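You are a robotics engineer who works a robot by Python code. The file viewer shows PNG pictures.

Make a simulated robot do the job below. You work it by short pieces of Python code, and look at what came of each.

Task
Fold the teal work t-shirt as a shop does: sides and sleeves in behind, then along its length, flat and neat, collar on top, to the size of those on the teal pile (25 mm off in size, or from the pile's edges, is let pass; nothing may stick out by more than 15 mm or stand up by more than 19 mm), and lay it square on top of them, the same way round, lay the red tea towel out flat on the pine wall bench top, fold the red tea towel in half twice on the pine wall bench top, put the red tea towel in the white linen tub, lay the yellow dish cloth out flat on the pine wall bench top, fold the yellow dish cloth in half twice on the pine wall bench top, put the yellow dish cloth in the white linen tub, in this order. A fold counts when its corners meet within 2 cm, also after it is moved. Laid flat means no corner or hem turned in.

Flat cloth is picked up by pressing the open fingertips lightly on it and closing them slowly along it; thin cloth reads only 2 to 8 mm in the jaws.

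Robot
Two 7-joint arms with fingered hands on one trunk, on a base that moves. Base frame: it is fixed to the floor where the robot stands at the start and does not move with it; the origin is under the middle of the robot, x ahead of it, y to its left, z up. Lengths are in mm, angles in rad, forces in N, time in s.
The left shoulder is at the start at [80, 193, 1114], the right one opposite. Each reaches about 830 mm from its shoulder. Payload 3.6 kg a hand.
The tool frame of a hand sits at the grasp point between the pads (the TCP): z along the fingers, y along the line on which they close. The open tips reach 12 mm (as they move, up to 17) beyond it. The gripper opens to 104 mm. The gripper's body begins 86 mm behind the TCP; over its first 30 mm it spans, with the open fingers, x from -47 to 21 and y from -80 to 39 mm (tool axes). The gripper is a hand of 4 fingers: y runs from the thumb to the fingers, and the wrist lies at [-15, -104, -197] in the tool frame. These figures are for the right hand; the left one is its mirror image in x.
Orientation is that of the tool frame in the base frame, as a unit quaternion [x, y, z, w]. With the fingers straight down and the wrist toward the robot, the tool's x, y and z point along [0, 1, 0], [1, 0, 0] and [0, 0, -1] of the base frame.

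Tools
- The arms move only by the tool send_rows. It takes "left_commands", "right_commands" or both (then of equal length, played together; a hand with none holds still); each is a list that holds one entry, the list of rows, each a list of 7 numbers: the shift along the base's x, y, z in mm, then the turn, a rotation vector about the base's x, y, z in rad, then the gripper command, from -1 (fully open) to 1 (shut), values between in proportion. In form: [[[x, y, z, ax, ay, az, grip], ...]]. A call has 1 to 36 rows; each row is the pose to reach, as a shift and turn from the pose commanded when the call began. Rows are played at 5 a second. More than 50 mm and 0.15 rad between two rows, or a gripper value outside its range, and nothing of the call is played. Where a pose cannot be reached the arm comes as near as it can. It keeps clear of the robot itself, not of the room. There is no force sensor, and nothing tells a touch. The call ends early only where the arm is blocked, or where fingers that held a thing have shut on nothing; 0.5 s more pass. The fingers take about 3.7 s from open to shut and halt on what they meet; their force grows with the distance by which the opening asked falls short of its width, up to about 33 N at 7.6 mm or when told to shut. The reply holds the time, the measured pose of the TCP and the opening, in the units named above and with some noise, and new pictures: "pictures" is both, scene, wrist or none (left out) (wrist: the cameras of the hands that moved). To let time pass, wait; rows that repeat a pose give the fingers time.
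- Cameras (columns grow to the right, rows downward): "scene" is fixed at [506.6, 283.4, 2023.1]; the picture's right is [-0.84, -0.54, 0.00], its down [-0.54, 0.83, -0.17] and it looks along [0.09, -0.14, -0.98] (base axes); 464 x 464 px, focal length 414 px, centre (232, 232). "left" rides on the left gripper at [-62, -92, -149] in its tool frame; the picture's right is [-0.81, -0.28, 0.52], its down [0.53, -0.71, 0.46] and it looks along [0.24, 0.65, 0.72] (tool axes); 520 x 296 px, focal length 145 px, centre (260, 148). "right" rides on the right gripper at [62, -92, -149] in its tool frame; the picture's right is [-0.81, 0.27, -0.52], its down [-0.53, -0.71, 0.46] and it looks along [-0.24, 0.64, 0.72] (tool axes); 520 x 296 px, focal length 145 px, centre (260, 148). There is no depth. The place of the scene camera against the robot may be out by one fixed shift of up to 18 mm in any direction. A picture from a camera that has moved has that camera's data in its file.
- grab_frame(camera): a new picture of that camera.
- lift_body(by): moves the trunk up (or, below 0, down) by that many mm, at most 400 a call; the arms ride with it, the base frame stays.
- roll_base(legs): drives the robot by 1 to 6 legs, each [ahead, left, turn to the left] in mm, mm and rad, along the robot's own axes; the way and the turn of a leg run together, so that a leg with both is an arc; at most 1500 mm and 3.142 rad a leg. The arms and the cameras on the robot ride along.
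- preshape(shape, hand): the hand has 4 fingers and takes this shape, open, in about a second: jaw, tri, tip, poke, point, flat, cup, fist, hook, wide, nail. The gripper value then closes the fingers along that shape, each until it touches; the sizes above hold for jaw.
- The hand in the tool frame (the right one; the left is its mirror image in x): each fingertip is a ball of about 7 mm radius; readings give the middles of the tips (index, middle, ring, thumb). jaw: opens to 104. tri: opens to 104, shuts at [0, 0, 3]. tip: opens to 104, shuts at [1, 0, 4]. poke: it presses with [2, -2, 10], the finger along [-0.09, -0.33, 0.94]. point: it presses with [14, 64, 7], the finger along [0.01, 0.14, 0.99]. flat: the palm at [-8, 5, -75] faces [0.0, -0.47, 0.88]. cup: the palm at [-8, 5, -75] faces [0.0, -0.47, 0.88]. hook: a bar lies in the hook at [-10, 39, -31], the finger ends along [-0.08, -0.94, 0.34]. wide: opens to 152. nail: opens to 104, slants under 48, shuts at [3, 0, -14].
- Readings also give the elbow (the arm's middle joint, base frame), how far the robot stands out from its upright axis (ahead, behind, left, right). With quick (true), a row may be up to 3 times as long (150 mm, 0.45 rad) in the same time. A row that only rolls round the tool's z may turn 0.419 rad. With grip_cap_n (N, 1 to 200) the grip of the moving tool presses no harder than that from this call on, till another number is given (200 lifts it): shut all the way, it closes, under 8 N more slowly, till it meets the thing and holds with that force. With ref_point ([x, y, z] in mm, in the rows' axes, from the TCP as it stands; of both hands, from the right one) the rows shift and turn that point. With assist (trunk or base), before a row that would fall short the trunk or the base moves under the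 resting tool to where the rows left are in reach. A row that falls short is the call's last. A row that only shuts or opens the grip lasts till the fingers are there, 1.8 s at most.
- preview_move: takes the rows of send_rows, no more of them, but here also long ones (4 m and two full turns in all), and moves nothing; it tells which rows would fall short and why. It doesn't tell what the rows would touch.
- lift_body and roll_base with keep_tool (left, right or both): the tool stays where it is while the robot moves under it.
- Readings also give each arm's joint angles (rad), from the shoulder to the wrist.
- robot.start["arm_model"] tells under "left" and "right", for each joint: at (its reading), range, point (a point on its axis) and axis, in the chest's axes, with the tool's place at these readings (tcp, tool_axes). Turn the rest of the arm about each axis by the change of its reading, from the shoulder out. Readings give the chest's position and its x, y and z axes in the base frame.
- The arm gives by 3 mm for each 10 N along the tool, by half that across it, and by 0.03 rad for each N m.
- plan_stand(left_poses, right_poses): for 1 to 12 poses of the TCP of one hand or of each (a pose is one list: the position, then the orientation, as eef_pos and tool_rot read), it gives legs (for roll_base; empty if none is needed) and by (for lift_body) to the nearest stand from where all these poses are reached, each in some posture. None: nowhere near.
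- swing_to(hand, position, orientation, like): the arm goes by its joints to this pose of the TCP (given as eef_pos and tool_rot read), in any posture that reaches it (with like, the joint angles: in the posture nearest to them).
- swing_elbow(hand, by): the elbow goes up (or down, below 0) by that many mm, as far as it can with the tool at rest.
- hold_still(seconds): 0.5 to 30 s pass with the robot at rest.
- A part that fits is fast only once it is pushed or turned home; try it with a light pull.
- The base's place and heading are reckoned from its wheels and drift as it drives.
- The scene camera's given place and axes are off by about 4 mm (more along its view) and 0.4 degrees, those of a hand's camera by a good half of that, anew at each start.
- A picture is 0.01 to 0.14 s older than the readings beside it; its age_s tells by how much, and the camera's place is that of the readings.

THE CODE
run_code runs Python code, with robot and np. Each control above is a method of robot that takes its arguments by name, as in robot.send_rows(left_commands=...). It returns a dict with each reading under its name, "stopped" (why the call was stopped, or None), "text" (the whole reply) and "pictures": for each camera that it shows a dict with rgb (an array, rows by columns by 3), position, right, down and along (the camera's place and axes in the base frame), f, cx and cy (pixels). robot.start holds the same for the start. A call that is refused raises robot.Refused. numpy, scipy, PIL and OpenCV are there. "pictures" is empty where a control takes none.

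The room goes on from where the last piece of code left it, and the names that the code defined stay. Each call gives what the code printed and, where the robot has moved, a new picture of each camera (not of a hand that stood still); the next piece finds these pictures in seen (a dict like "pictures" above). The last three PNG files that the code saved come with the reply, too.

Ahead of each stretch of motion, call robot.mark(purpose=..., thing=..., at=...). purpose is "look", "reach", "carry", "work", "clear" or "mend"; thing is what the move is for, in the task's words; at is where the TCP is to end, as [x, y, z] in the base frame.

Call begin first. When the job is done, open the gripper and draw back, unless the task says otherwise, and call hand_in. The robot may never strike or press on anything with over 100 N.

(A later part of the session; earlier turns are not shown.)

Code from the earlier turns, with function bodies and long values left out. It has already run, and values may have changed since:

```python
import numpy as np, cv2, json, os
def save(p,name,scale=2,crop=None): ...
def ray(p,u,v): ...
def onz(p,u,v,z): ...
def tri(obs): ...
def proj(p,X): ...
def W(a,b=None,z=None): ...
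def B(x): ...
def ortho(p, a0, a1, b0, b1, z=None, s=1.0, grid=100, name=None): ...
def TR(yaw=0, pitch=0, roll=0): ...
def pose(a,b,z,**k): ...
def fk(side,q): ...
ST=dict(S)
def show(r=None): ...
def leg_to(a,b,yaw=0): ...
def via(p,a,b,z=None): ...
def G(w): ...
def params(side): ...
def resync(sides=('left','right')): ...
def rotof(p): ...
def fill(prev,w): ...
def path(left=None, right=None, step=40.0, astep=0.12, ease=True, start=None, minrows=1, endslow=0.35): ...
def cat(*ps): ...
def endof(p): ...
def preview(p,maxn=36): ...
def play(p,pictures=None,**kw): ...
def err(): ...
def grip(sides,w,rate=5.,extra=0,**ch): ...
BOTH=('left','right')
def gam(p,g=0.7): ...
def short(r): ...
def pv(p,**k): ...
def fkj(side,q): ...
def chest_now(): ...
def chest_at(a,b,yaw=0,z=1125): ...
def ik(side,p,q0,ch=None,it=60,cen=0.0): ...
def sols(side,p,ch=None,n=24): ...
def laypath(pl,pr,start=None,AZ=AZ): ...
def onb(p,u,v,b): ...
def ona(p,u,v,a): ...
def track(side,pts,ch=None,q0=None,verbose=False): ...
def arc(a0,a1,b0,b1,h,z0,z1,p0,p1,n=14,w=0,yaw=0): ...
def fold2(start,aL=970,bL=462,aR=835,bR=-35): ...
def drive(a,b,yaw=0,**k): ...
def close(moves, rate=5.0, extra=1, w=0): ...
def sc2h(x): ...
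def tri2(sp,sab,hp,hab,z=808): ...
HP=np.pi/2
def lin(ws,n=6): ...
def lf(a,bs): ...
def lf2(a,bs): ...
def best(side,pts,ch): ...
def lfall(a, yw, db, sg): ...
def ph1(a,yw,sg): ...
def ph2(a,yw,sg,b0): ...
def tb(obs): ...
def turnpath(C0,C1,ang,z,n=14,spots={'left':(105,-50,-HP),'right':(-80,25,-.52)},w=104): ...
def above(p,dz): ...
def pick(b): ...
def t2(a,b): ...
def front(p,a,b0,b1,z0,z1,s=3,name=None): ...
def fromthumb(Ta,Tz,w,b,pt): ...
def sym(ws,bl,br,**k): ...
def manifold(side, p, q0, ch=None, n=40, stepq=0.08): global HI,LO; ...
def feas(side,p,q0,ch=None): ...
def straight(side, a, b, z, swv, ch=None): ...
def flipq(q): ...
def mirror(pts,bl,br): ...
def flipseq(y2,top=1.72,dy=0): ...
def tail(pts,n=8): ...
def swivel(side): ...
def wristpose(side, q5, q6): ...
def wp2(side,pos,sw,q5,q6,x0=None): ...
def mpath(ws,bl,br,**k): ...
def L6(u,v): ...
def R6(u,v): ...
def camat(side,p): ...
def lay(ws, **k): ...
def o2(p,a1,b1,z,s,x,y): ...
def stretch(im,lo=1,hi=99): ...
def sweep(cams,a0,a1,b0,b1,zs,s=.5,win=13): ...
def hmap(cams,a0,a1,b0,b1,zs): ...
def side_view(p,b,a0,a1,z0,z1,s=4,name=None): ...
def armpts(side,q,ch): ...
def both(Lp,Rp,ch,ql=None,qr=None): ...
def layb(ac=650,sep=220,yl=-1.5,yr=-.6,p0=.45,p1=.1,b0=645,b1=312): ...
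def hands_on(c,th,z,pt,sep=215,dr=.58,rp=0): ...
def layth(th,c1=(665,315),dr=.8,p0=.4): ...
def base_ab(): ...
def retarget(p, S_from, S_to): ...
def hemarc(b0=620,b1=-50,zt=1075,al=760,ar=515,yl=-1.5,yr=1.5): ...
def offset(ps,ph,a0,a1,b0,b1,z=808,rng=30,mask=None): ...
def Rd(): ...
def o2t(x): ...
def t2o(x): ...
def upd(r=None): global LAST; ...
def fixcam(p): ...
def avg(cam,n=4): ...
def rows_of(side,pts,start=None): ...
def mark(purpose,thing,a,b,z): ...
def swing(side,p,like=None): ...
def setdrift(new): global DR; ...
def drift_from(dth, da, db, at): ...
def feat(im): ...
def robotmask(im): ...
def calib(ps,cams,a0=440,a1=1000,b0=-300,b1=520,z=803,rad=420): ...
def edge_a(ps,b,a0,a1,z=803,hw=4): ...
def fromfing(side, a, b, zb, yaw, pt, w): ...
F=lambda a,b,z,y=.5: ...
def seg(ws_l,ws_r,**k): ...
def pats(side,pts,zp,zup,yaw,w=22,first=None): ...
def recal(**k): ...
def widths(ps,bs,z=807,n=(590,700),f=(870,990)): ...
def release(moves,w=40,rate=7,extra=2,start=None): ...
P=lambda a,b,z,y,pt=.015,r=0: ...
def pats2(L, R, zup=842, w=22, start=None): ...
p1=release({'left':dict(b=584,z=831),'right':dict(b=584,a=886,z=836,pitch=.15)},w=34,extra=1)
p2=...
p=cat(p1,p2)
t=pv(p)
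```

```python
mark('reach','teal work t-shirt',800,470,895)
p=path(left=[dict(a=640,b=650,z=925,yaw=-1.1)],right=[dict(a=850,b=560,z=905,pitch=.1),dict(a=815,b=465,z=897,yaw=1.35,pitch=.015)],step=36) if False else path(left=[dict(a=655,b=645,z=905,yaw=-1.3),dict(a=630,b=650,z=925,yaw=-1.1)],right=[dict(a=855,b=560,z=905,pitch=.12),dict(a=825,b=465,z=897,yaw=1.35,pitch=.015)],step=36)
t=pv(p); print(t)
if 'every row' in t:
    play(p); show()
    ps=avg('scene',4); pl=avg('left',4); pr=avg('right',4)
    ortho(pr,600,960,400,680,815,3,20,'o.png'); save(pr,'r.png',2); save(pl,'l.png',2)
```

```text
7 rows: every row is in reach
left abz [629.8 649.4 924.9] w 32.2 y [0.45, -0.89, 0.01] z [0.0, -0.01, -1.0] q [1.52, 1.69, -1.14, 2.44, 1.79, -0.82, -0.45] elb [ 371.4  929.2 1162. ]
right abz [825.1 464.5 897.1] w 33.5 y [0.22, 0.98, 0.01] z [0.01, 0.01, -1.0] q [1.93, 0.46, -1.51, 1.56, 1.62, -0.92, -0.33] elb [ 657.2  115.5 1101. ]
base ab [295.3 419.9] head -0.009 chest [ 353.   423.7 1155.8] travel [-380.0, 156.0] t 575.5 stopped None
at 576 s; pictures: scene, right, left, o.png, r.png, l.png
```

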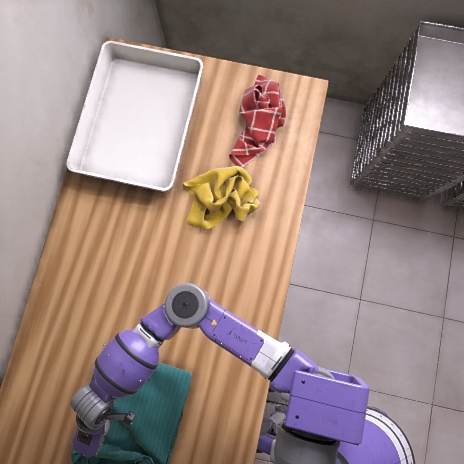

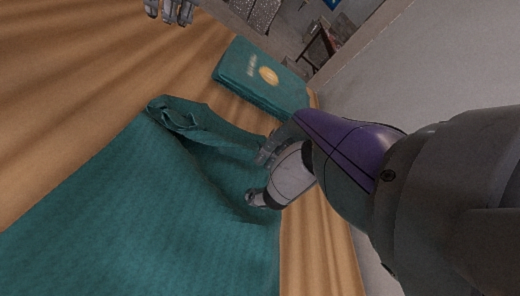

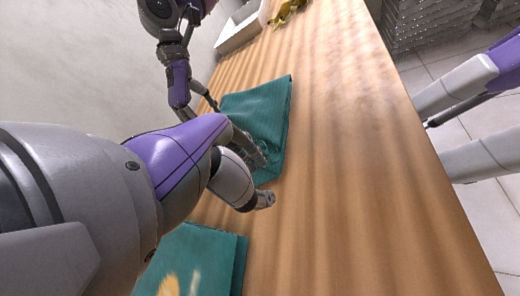

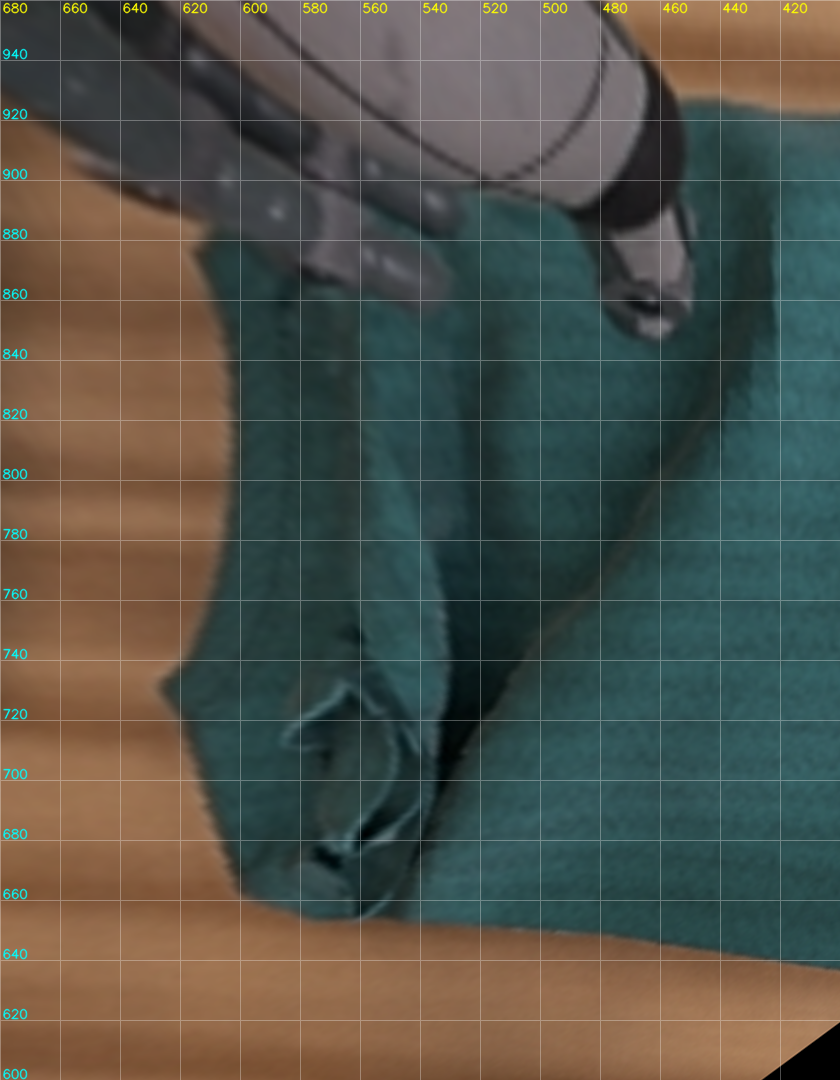

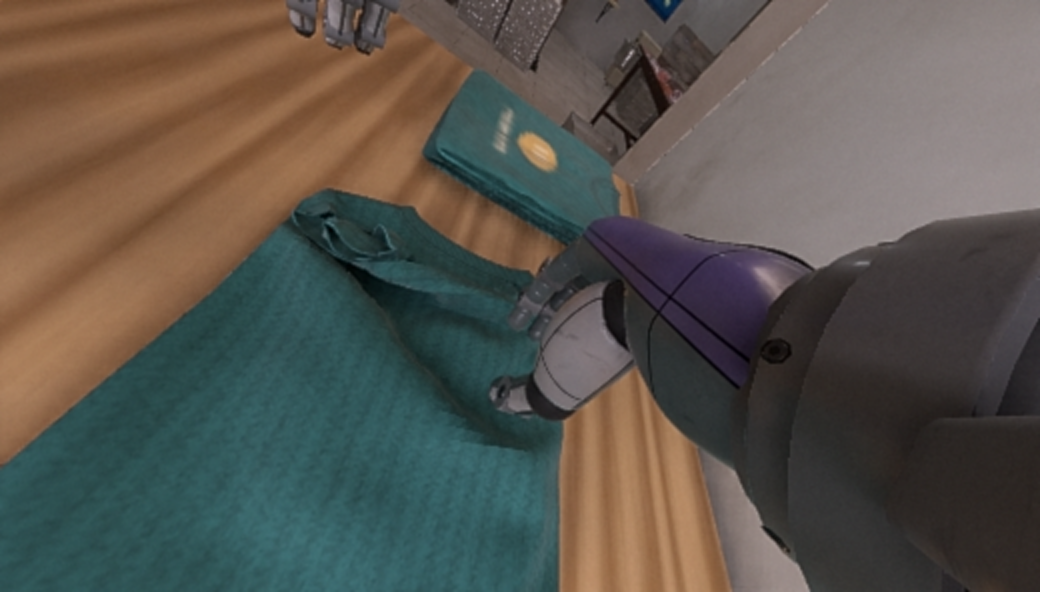

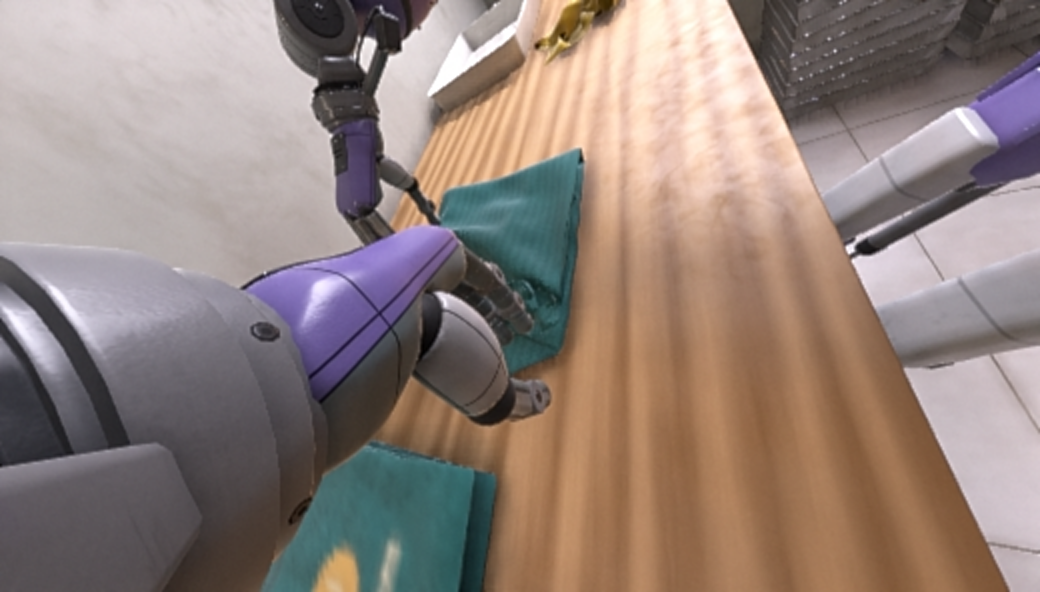

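```python
FL=lambda a,b,z:fromfing('left',a,b,z,-1.45,-.1,30)
FR=lambda a,b,z,pt=.015:fromfing('right',a,b,z,1.35,pt,20)
mark('work','teal work t-shirt',868,570,822)
p0=path(left=[(670,585,915,-1.3,-.05,0,30),FL(692,500,865),FL(692,500,826)],right=[FR(850,490,875),FR(868,497,860),FR(868,500,828)],step=30)
p1=path(left=[FL(692,545,822),FL(692,585,817),FL(692,592,808)],right=[FR(868,545,824),FR(868,582,820,.05),FR(868,588,811,.05)],start=endof(p0),step=15)
hold={s:p1[s][-1:].copy() for s in BOTH}
p2=path(left=[FL(692,592,850),(660,640,905,-1.2,0,0,30)],right=[FR(868,588,852),FR(835,490,895)],start=endof(p1),step=32)
p=cat(p0,p1,hold,p2); t=pv(p); print(t)
if 'every row' in t:
    play(p); show()
    ps=avg('scene',4); pl=avg('left',4); pr=avg('right',4)
    ortho(pr,600,960,400,680,812,3,20,'o.png'); save(pr,'r.png',4,crop=(100,60,320,240))
```

```text
26 rows: every row is in reach
left abz [659.2 640.1 905.4] w 29.6 y [0.36, -0.93, 0.0] z [0.0, 0.0, -1.0] q [1.5, 1.53, -1.13, 2.31, 1.76, -0.89, -0.53] elb [ 413.8  926.9 1134. ]
right abz [820.2 475.7 905.8] w 18.7 y [0.22, 0.97, 0.02] z [0.01, 0.02, -1.0] q [1.94, 0.45, -1.51, 1.58, 1.61, -0.92, -0.28] elb [ 658.8  120.2 1105. ]
base ab [295.3 419.9] head -0.009 chest [ 352.8  423.6 1156. ] travel [-380.0, 156.0] t 581.1 stopped None
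at 581 s; pictures: scene, right, left, o.png, r.png
```

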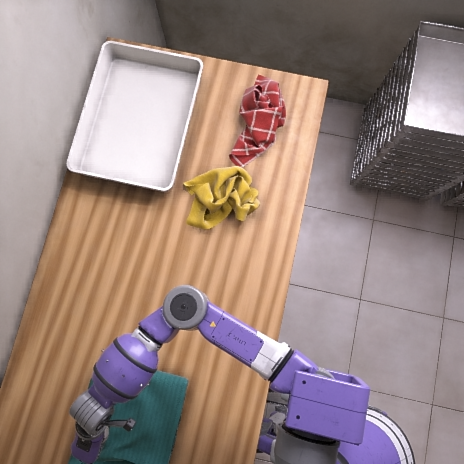

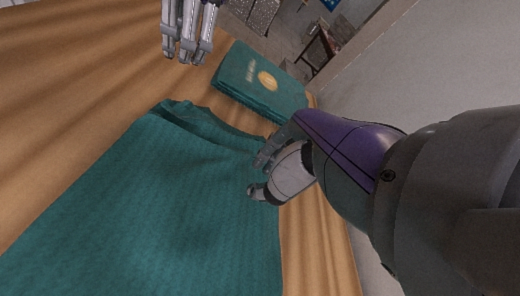

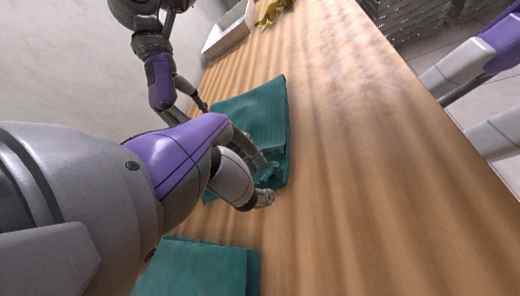

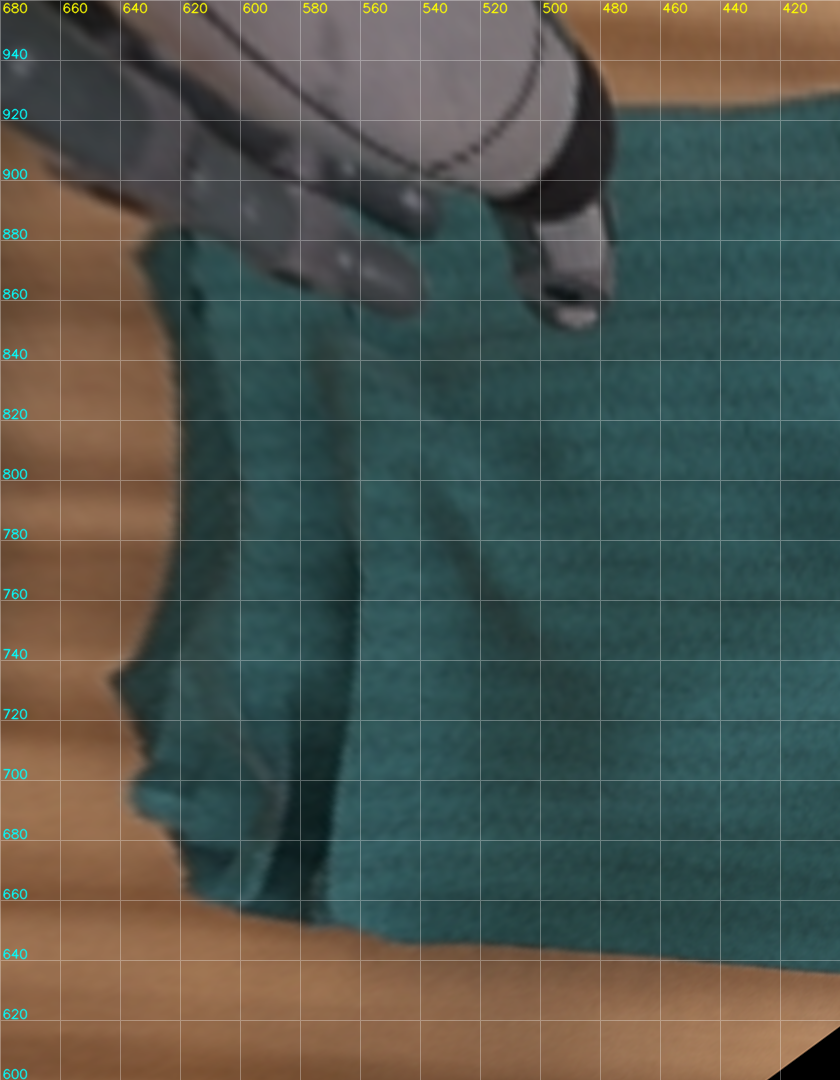

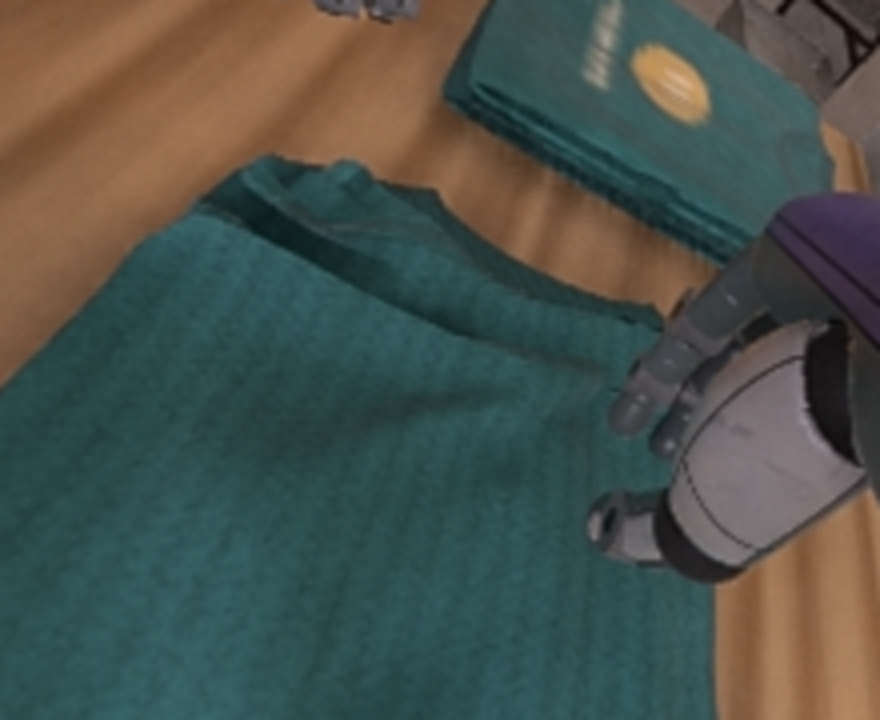

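```python
ps=avg('scene',8); ortho(ps,560,1000,250,700,815,2,20,'o.png')
ortho(pl,560,1000,250,700,815,2,20,'o2.png'); save(pl,'l.png',5,crop=(190,50,330,230))
```

```text
at 581 s; pictures: o.png, o2.png, l.png
```

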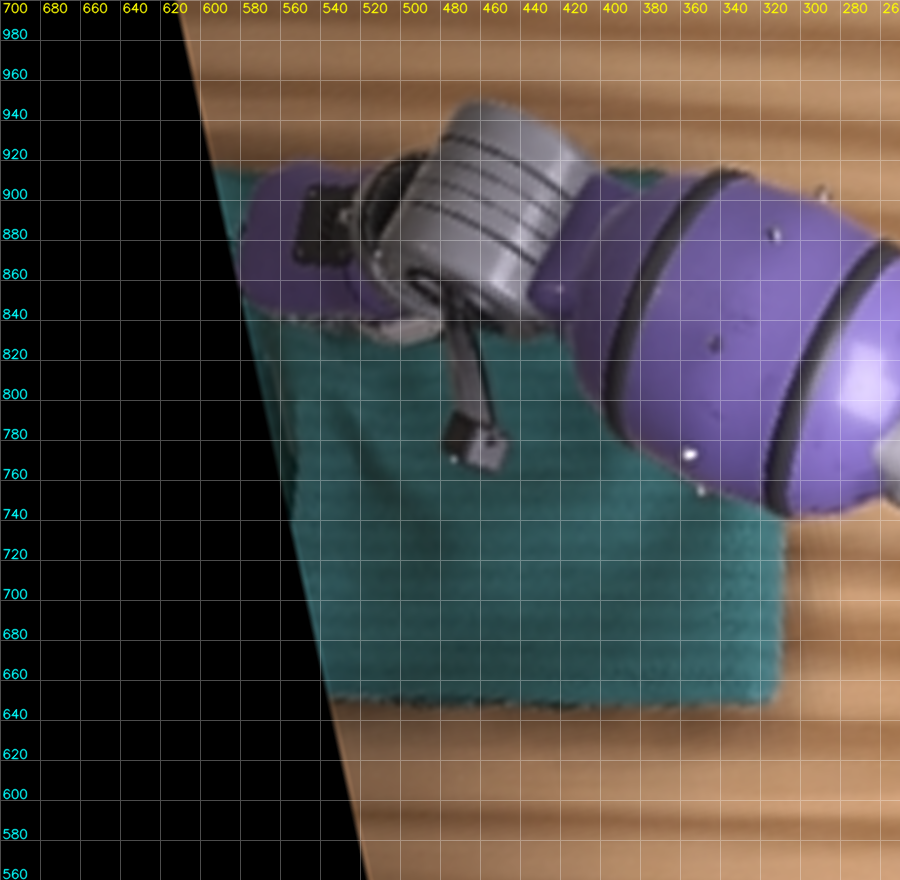

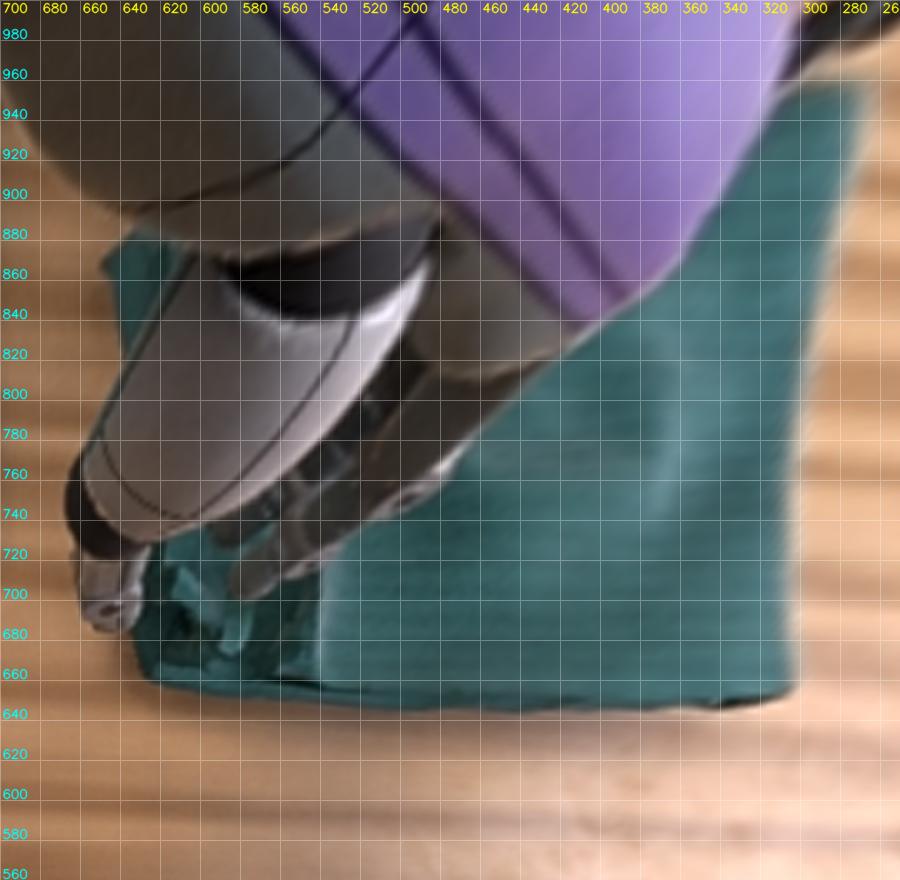

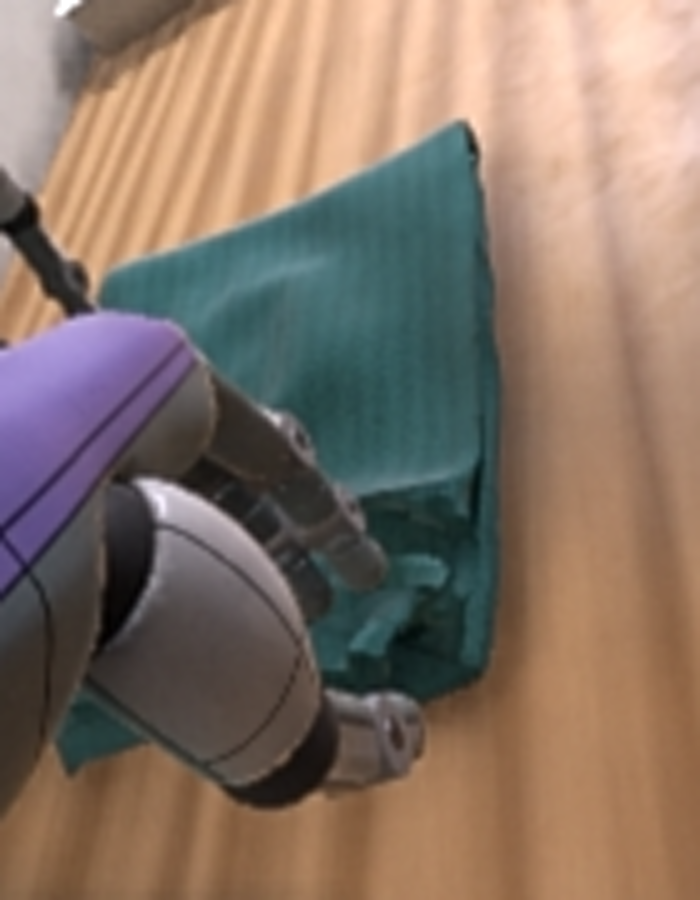

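```python
def FP(side,a,b,zb,yaw):
    q=fromfing(side,a,b,zb,yaw,.015,22); return (q[0],q[1],q[2],yaw)
mark('work','teal work t-shirt',680,310,817)
L=[FP('left',690,555,809,-1.45),FP('left',686,604,809,-1.45),FP('left',752,558,807.5,-1.45),FP('left',815,566,807,-1.45)]
R=[FP('right',872,602,809.5,1.3),FP('right',800,415,810,1.35),FP('right',884,336,807,1.4),FP('right',818,328,806,1.45)]
pa=pats2(L,R,zup=850)
pb=pats2(None,[FP('right',750,326,805.5,1.5),FP('right',680,328,806,1.5)],zup=850,start=endof(pa))
pb['left']=np.linspace(pa['left'][-1],fill(pa['left'][-1],dict(a=860,b=590,z=890)),len(pb['right'])+1)[1:]
p=cat(pa,pb); t=pv(p); print(t)
if 'every row' in t:
    play(p); show()
    ps=avg('scene',6); pl=avg('left',4); pr=avg('right',4)
    ortho(ps,560,1000,250,700,815,2,20,'o.png'); save(pr,'r.png',2); save(pl,'l.png',2)
```

```text
41 rows: every row is in reach
left abz [860.1 589.9 890. ] w 22.6 y [0.12, -0.99, 0.02] z [0.0, -0.02, -1.0] q [1.71, 0.79, -1.15, 1.37, 1.83, -1.27, -1.0] elb [ 599.2  818.1 1069. ]
right abz [667.  310.8 851.8] w 21.1 y [0.07, 1.0, 0.01] z [0.0, 0.01, -1.0] q [1.77, 1.12, -1.57, 2.21, 1.61, -0.83, -0.54] elb [ 520.7  -38.8 1096. ]
base ab [295.3 419.9] head -0.009 chest [ 352.8  423.8 1156. ] travel [-380.0, 156.0] t 590.3 stopped None
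at 590 s; pictures: scene, right, left, o.png, r.png, l.png
```

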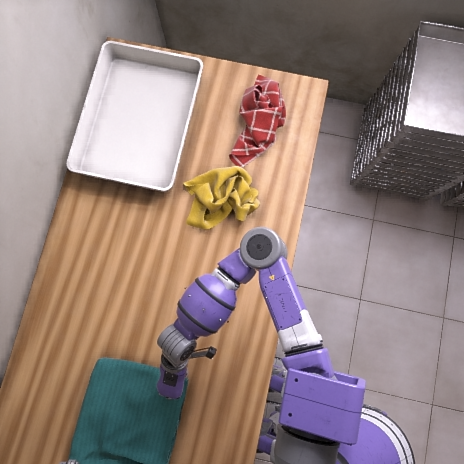

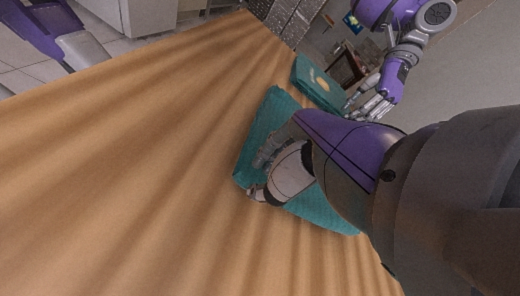

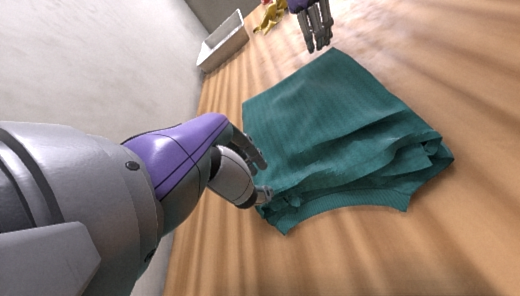

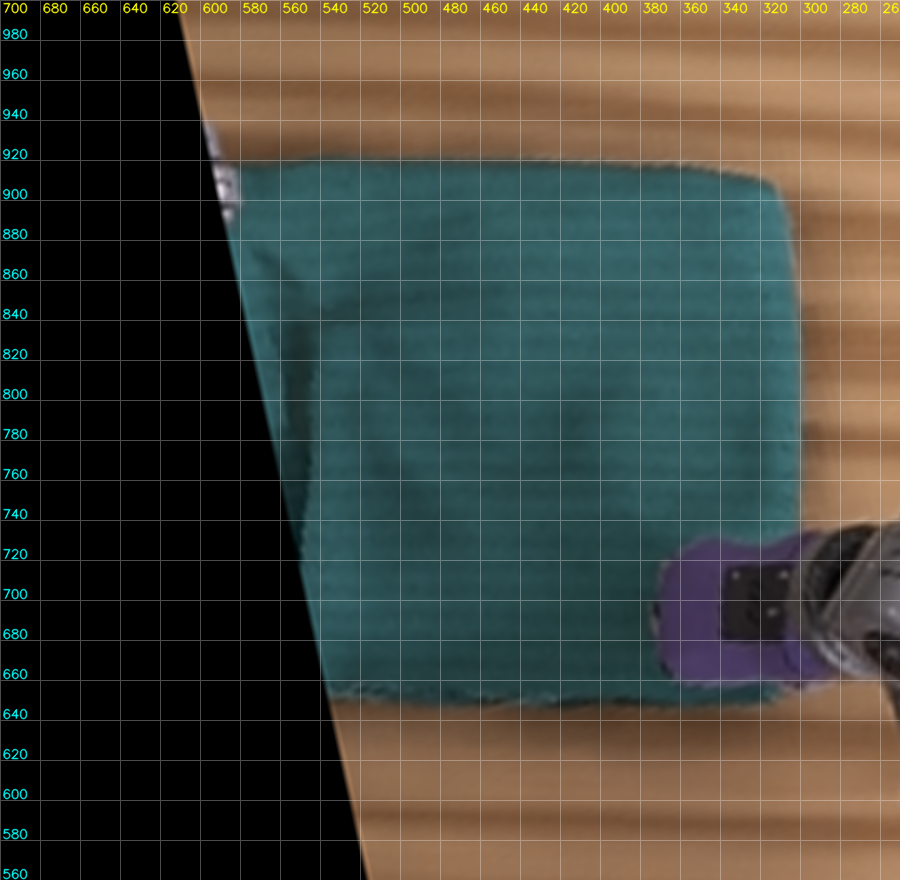

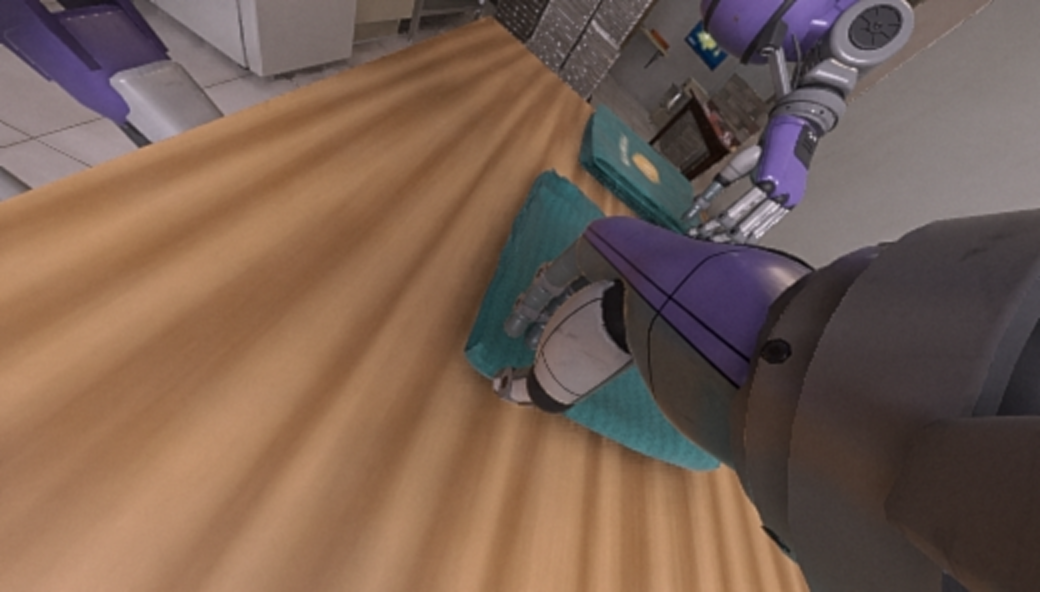

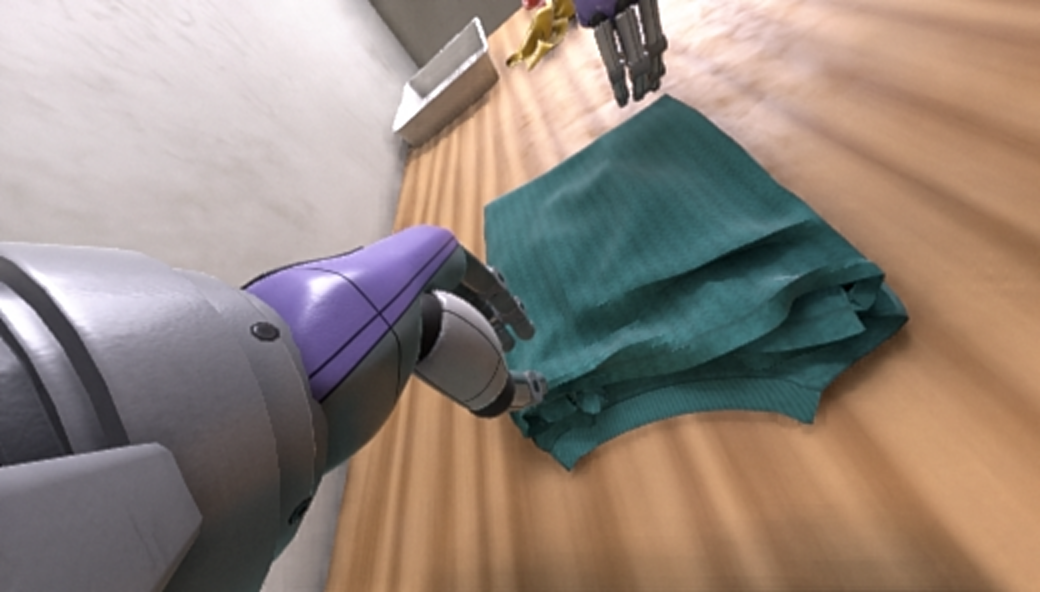

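```python
ortho(pl,620,950,480,700,808,3,20,'o2.png')
ql,qr=np.array(ST['left_joint angles']),np.array(ST['right_joint angles'])
res=[]
C0=np.array([784.,473.]);
for spots in ({'left':(95,-50,-HP),'right':(-80,25,-.52)},{'left':(85,0,-1.45),'right':(-85,-10,-.35)},{'left':(70,40,-1.3),'right':(-70,-60,-.2)},{'left':(50,70,-1.2),'right':(-50,-80,-.2)},{'left':(90,20,-1.2),'right':(-80,-40,-.1)}):
  for ba,bb in((295,420),(230,420),(200,460),(170,470),(140,470)):
    for C1 in((784,440),(700,440),(620,440),(560,440)):
        tp=turnpath(C0,np.array(C1,float),HP,{'left':818,'right':818},n=8,spots=spots)
        o=both(tp['left'],tp['right'],chest_at(ba,bb,0,1156))
        if max(o[1])<1: res.append((min(o[3]),o[5],spots['left'],spots['right'],(ba,bb),C1))
for r_ in sorted(res,key=lambda r:-r[0])[:25]: print(r_)
```

```text
(0.27, 180, (90, 20, -1.2), (-80, -40, -0.1), (200, 460), (784, 440))
(0.24, 172, (70, 40, -1.3), (-70, -60, -0.2), (200, 460), (784, 440))
(0.2, 180, (90, 20, -1.2), (-80, -40, -0.1), (230, 420), (784, 440))
(0.18, 172, (70, 40, -1.3), (-70, -60, -0.2), (230, 420), (784, 440))
(0.16, 180, (50, 70, -1.2), (-50, -80, -0.2), (200, 460), (784, 440))
(0.16, 180, (90, 20, -1.2), (-80, -40, -0.1), (295, 420), (784, 440))
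(0.15, 172, (70, 40, -1.3), (-70, -60, -0.2), (295, 420), (784, 440))
(0.14, 163, (85, 0, -1.45), (-85, -10, -0.35), (230, 420), (784, 440))
(0.14, 163, (85, 0, -1.45), (-85, -10, -0.35), (230, 420), (700, 440))
(0.12, 170, (85, 0, -1.45), (-85, -10, -0.35), (295, 420), (784, 440))
(0.12, 172, (70, 40, -1.3), (-70, -60, -0.2), (200, 460), (700, 440))
(0.12, 180, (50, 70, -1.2), (-50, -80, -0.2), (230, 420), (784, 440))
(0.12, 180, (90, 20, -1.2), (-80, -40, -0.1), (230, 420), (700, 440))
(0.12, 180, (90, 20, -1.2), (-80, -40, -0.1), (200, 460), (700, 440))
(0.11, 170, (85, 0, -1.45), (-85, -10, -0.35), (295, 420), (700, 440))
(0.11, 172, (70, 40, -1.3), (-70, -60, -0.2), (230, 420), (700, 440))
(0.07, 163, (85, 0, -1.45), (-85, -10, -0.35), (230, 420), (620, 440))
(0.02, 180, (50, 70, -1.2), (-50, -80, -0.2), (170, 470), (700, 440))
(0.01, 137, (95, -50, -1.5707963267948966), (-80, 25, -0.52), (295, 420), (784, 440))
(0.01, 137, (95, -50, -1.5707963267948966), (-80, 25, -0.52), (295, 420), (700, 440))
at 590 s; pictures: o2.png
```

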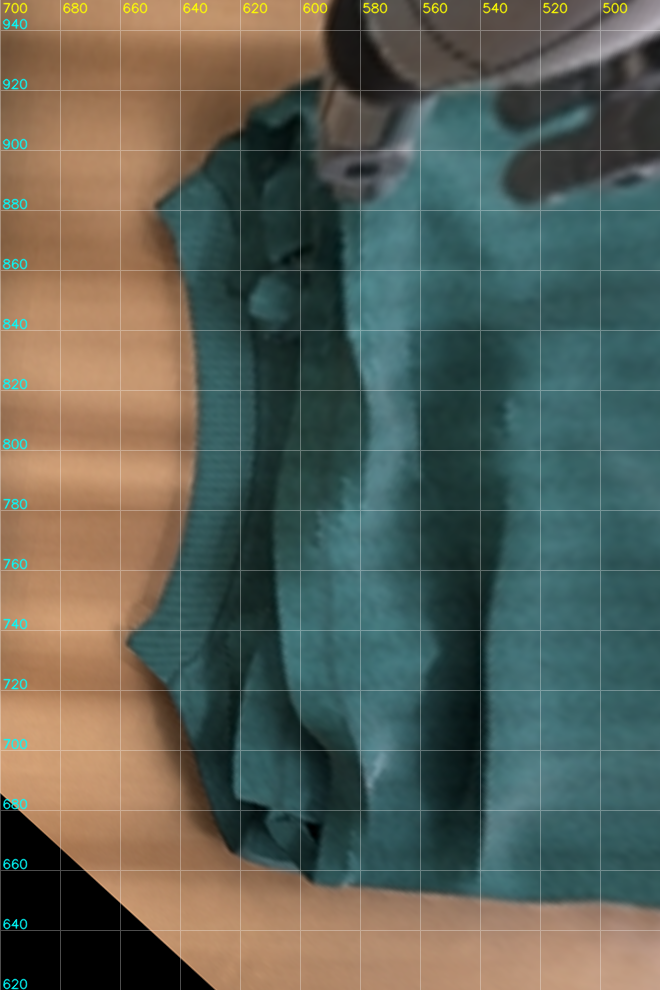

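```python
mark('look','teal pile',970,860,945)
p=path(left=[dict(a=900,b=700,z=935,yaw=-.6),dict(a=965,b=860,z=945,yaw=.45,pitch=.1)],right=[dict(a=680,b=370,z=880,yaw=.8),dict(a=700,b=420,z=885,yaw=0,w=60)],step=45,astep=.145)
t=pv(p); print(t)
if 'every row' in t:
    play(p); show()
    pl=avg('left',8); save(pl,'l.png',2); ortho(pl,900,1140,680,1000,839,3,20,'o2.png')
```

```text
15 rows: every row is in reach
left abz [965.  860.4 944.4] w 22.6 y [0.9, 0.43, 0.1] z [0.09, 0.04, -1.0] q [1.84, 1.0, -1.21, 1.27, 0.89, -1.11, 0.8] elb [ 561.9  861.8 1108. ]
right abz [699.8 419.8 885.2] w 59.3 y [1.0, -0.0, 0.01] z [0.01, -0.0, -1.0] q [1.67, 0.43, -1.45, 2.33, 0.57, -1.9, 1.65] elb [ 639.1  124.5 1029. ]
base ab [295.3 419.9] head -0.009 chest [ 352.9  423.8 1156.1] travel [-380.0, 156.0] t 593.7 stopped None
at 594 s; pictures: scene, right, left, l.png, o2.png
```

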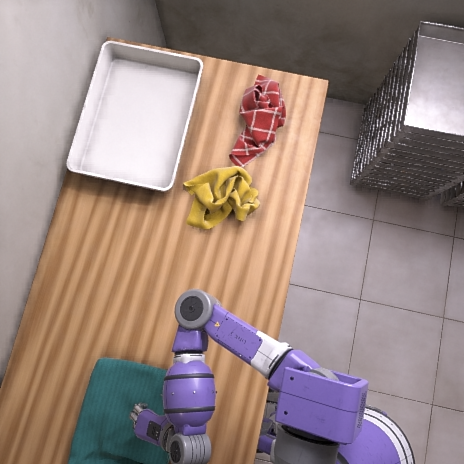

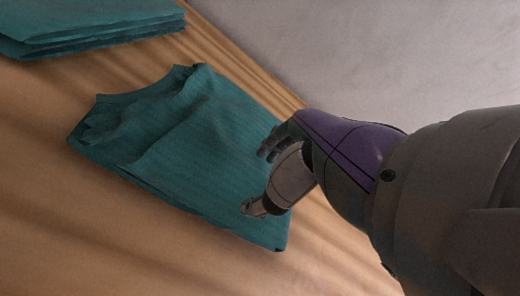

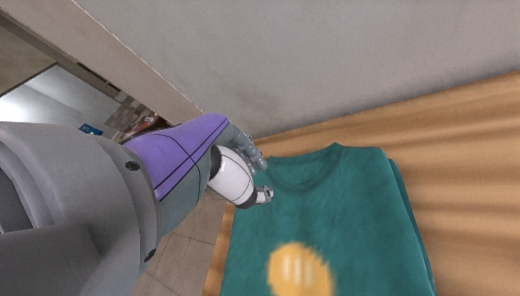

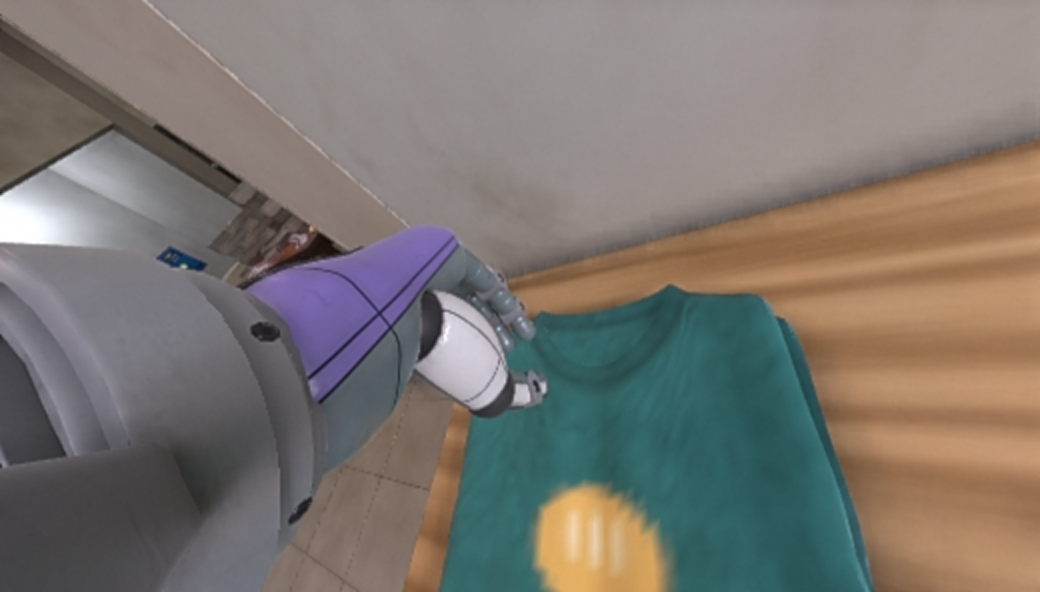

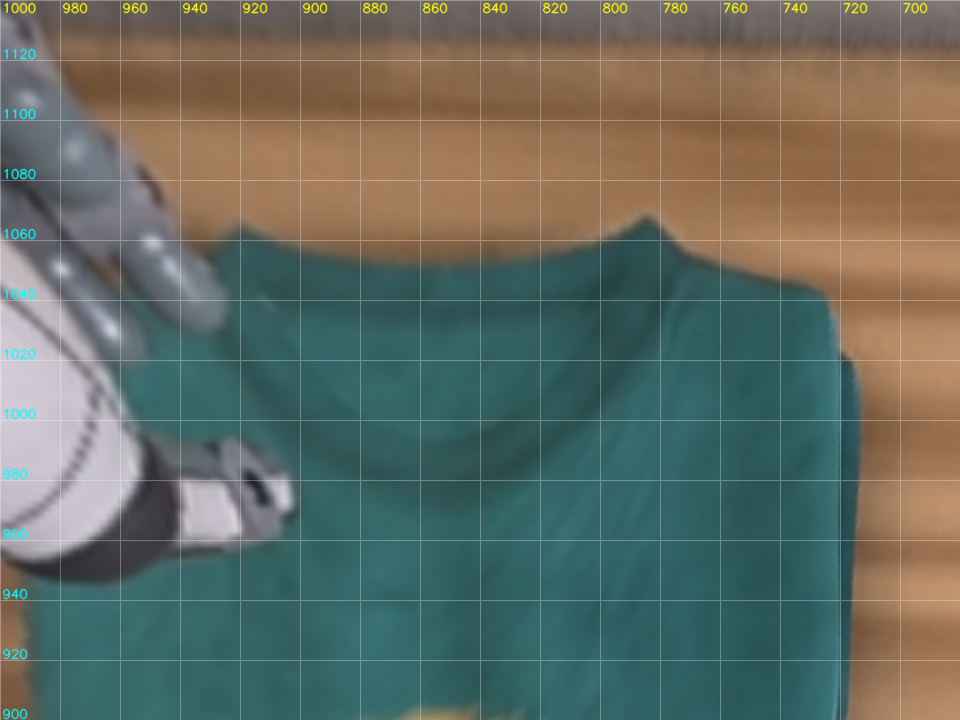

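```python
import inspect,time
show()
print(HP)
ps=avg('scene',6); pl=avg('left',4); pr=avg('right',4)
save(ps,'s.png',2); save(pl,'l.png',2); save(pr,'r.png',2)
```

```text
left abz [965.  860.4 944.4] w 22.6 y [0.9, 0.43, 0.1] z [0.09, 0.04, -1.0] q [1.84, 1.0, -1.21, 1.27, 0.89, -1.11, 0.8] elb [ 561.9  861.8 1108. ]
right abz [699.8 419.8 885.2] w 59.3 y [1.0, -0.0, 0.01] z [0.01, -0.0, -1.0] q [1.67, 0.43, -1.45, 2.33, 0.57, -1.9, 1.65] elb [ 639.1  124.5 1029. ]
base ab [295.3 419.9] head -0.009 chest [ 352.9  423.8 1156.1] travel [-380.0, 156.0] t 593.7 stopped None
1.5707963267948966
at 594 s; pictures: s.png, l.png, r.png
```

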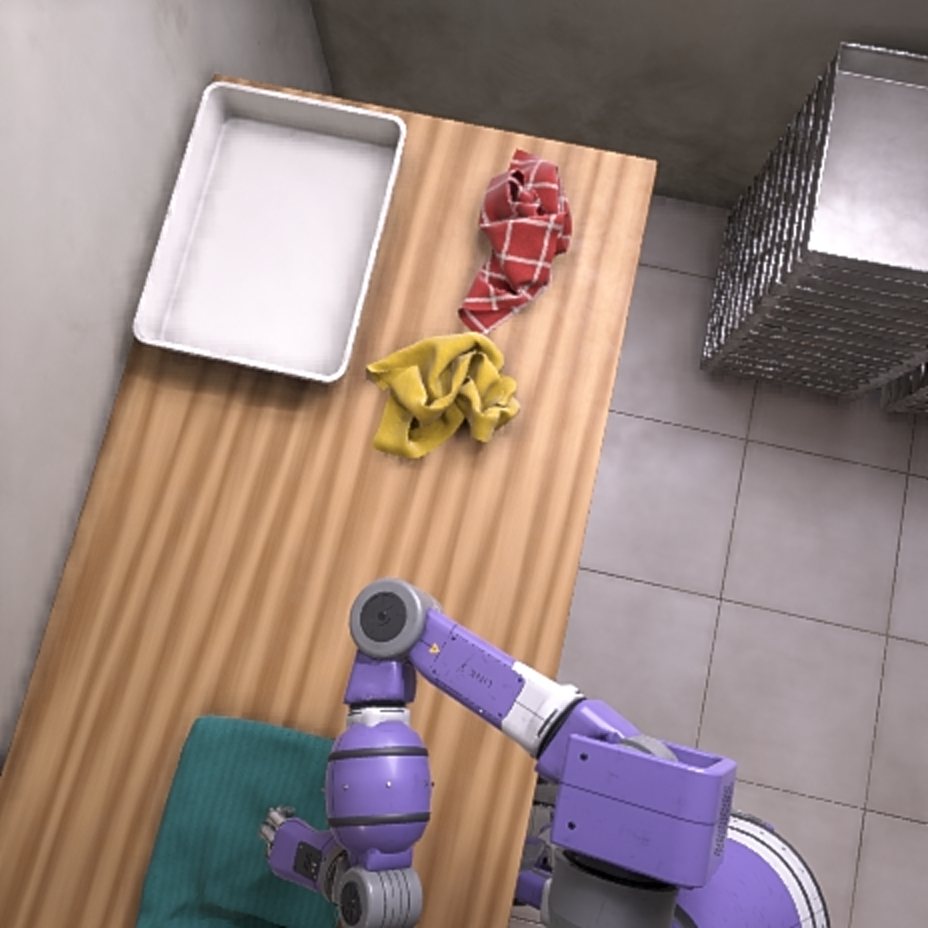

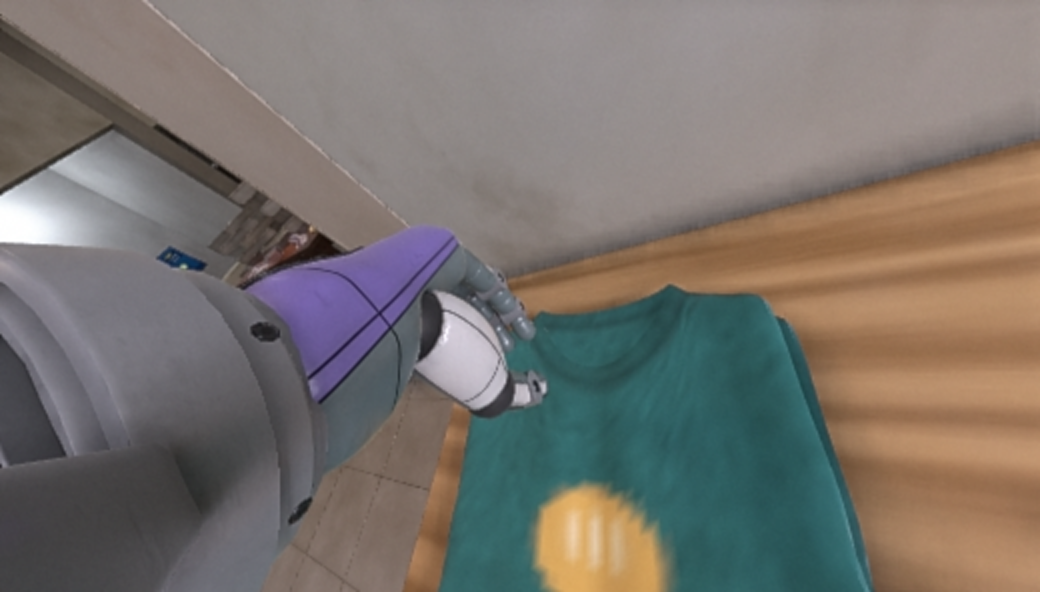

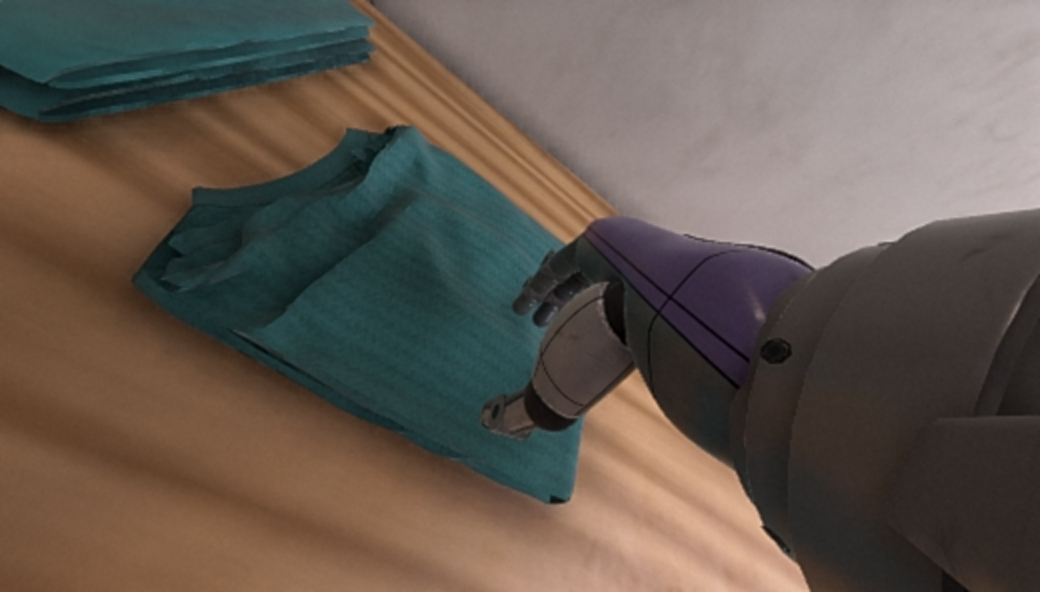

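```python
save(pr,'r.png',5,(50,40,270,200))
ortho(pr,600,980,260,720,z=815,s=2.2,grid=50,name='o.png')
ortho(ps,600,980,260,720,z=815,s=2.2,grid=50,name='o2.png')
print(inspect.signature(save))
```

```text
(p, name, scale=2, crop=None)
at 594 s; pictures: r.png, o.png, o2.png
```

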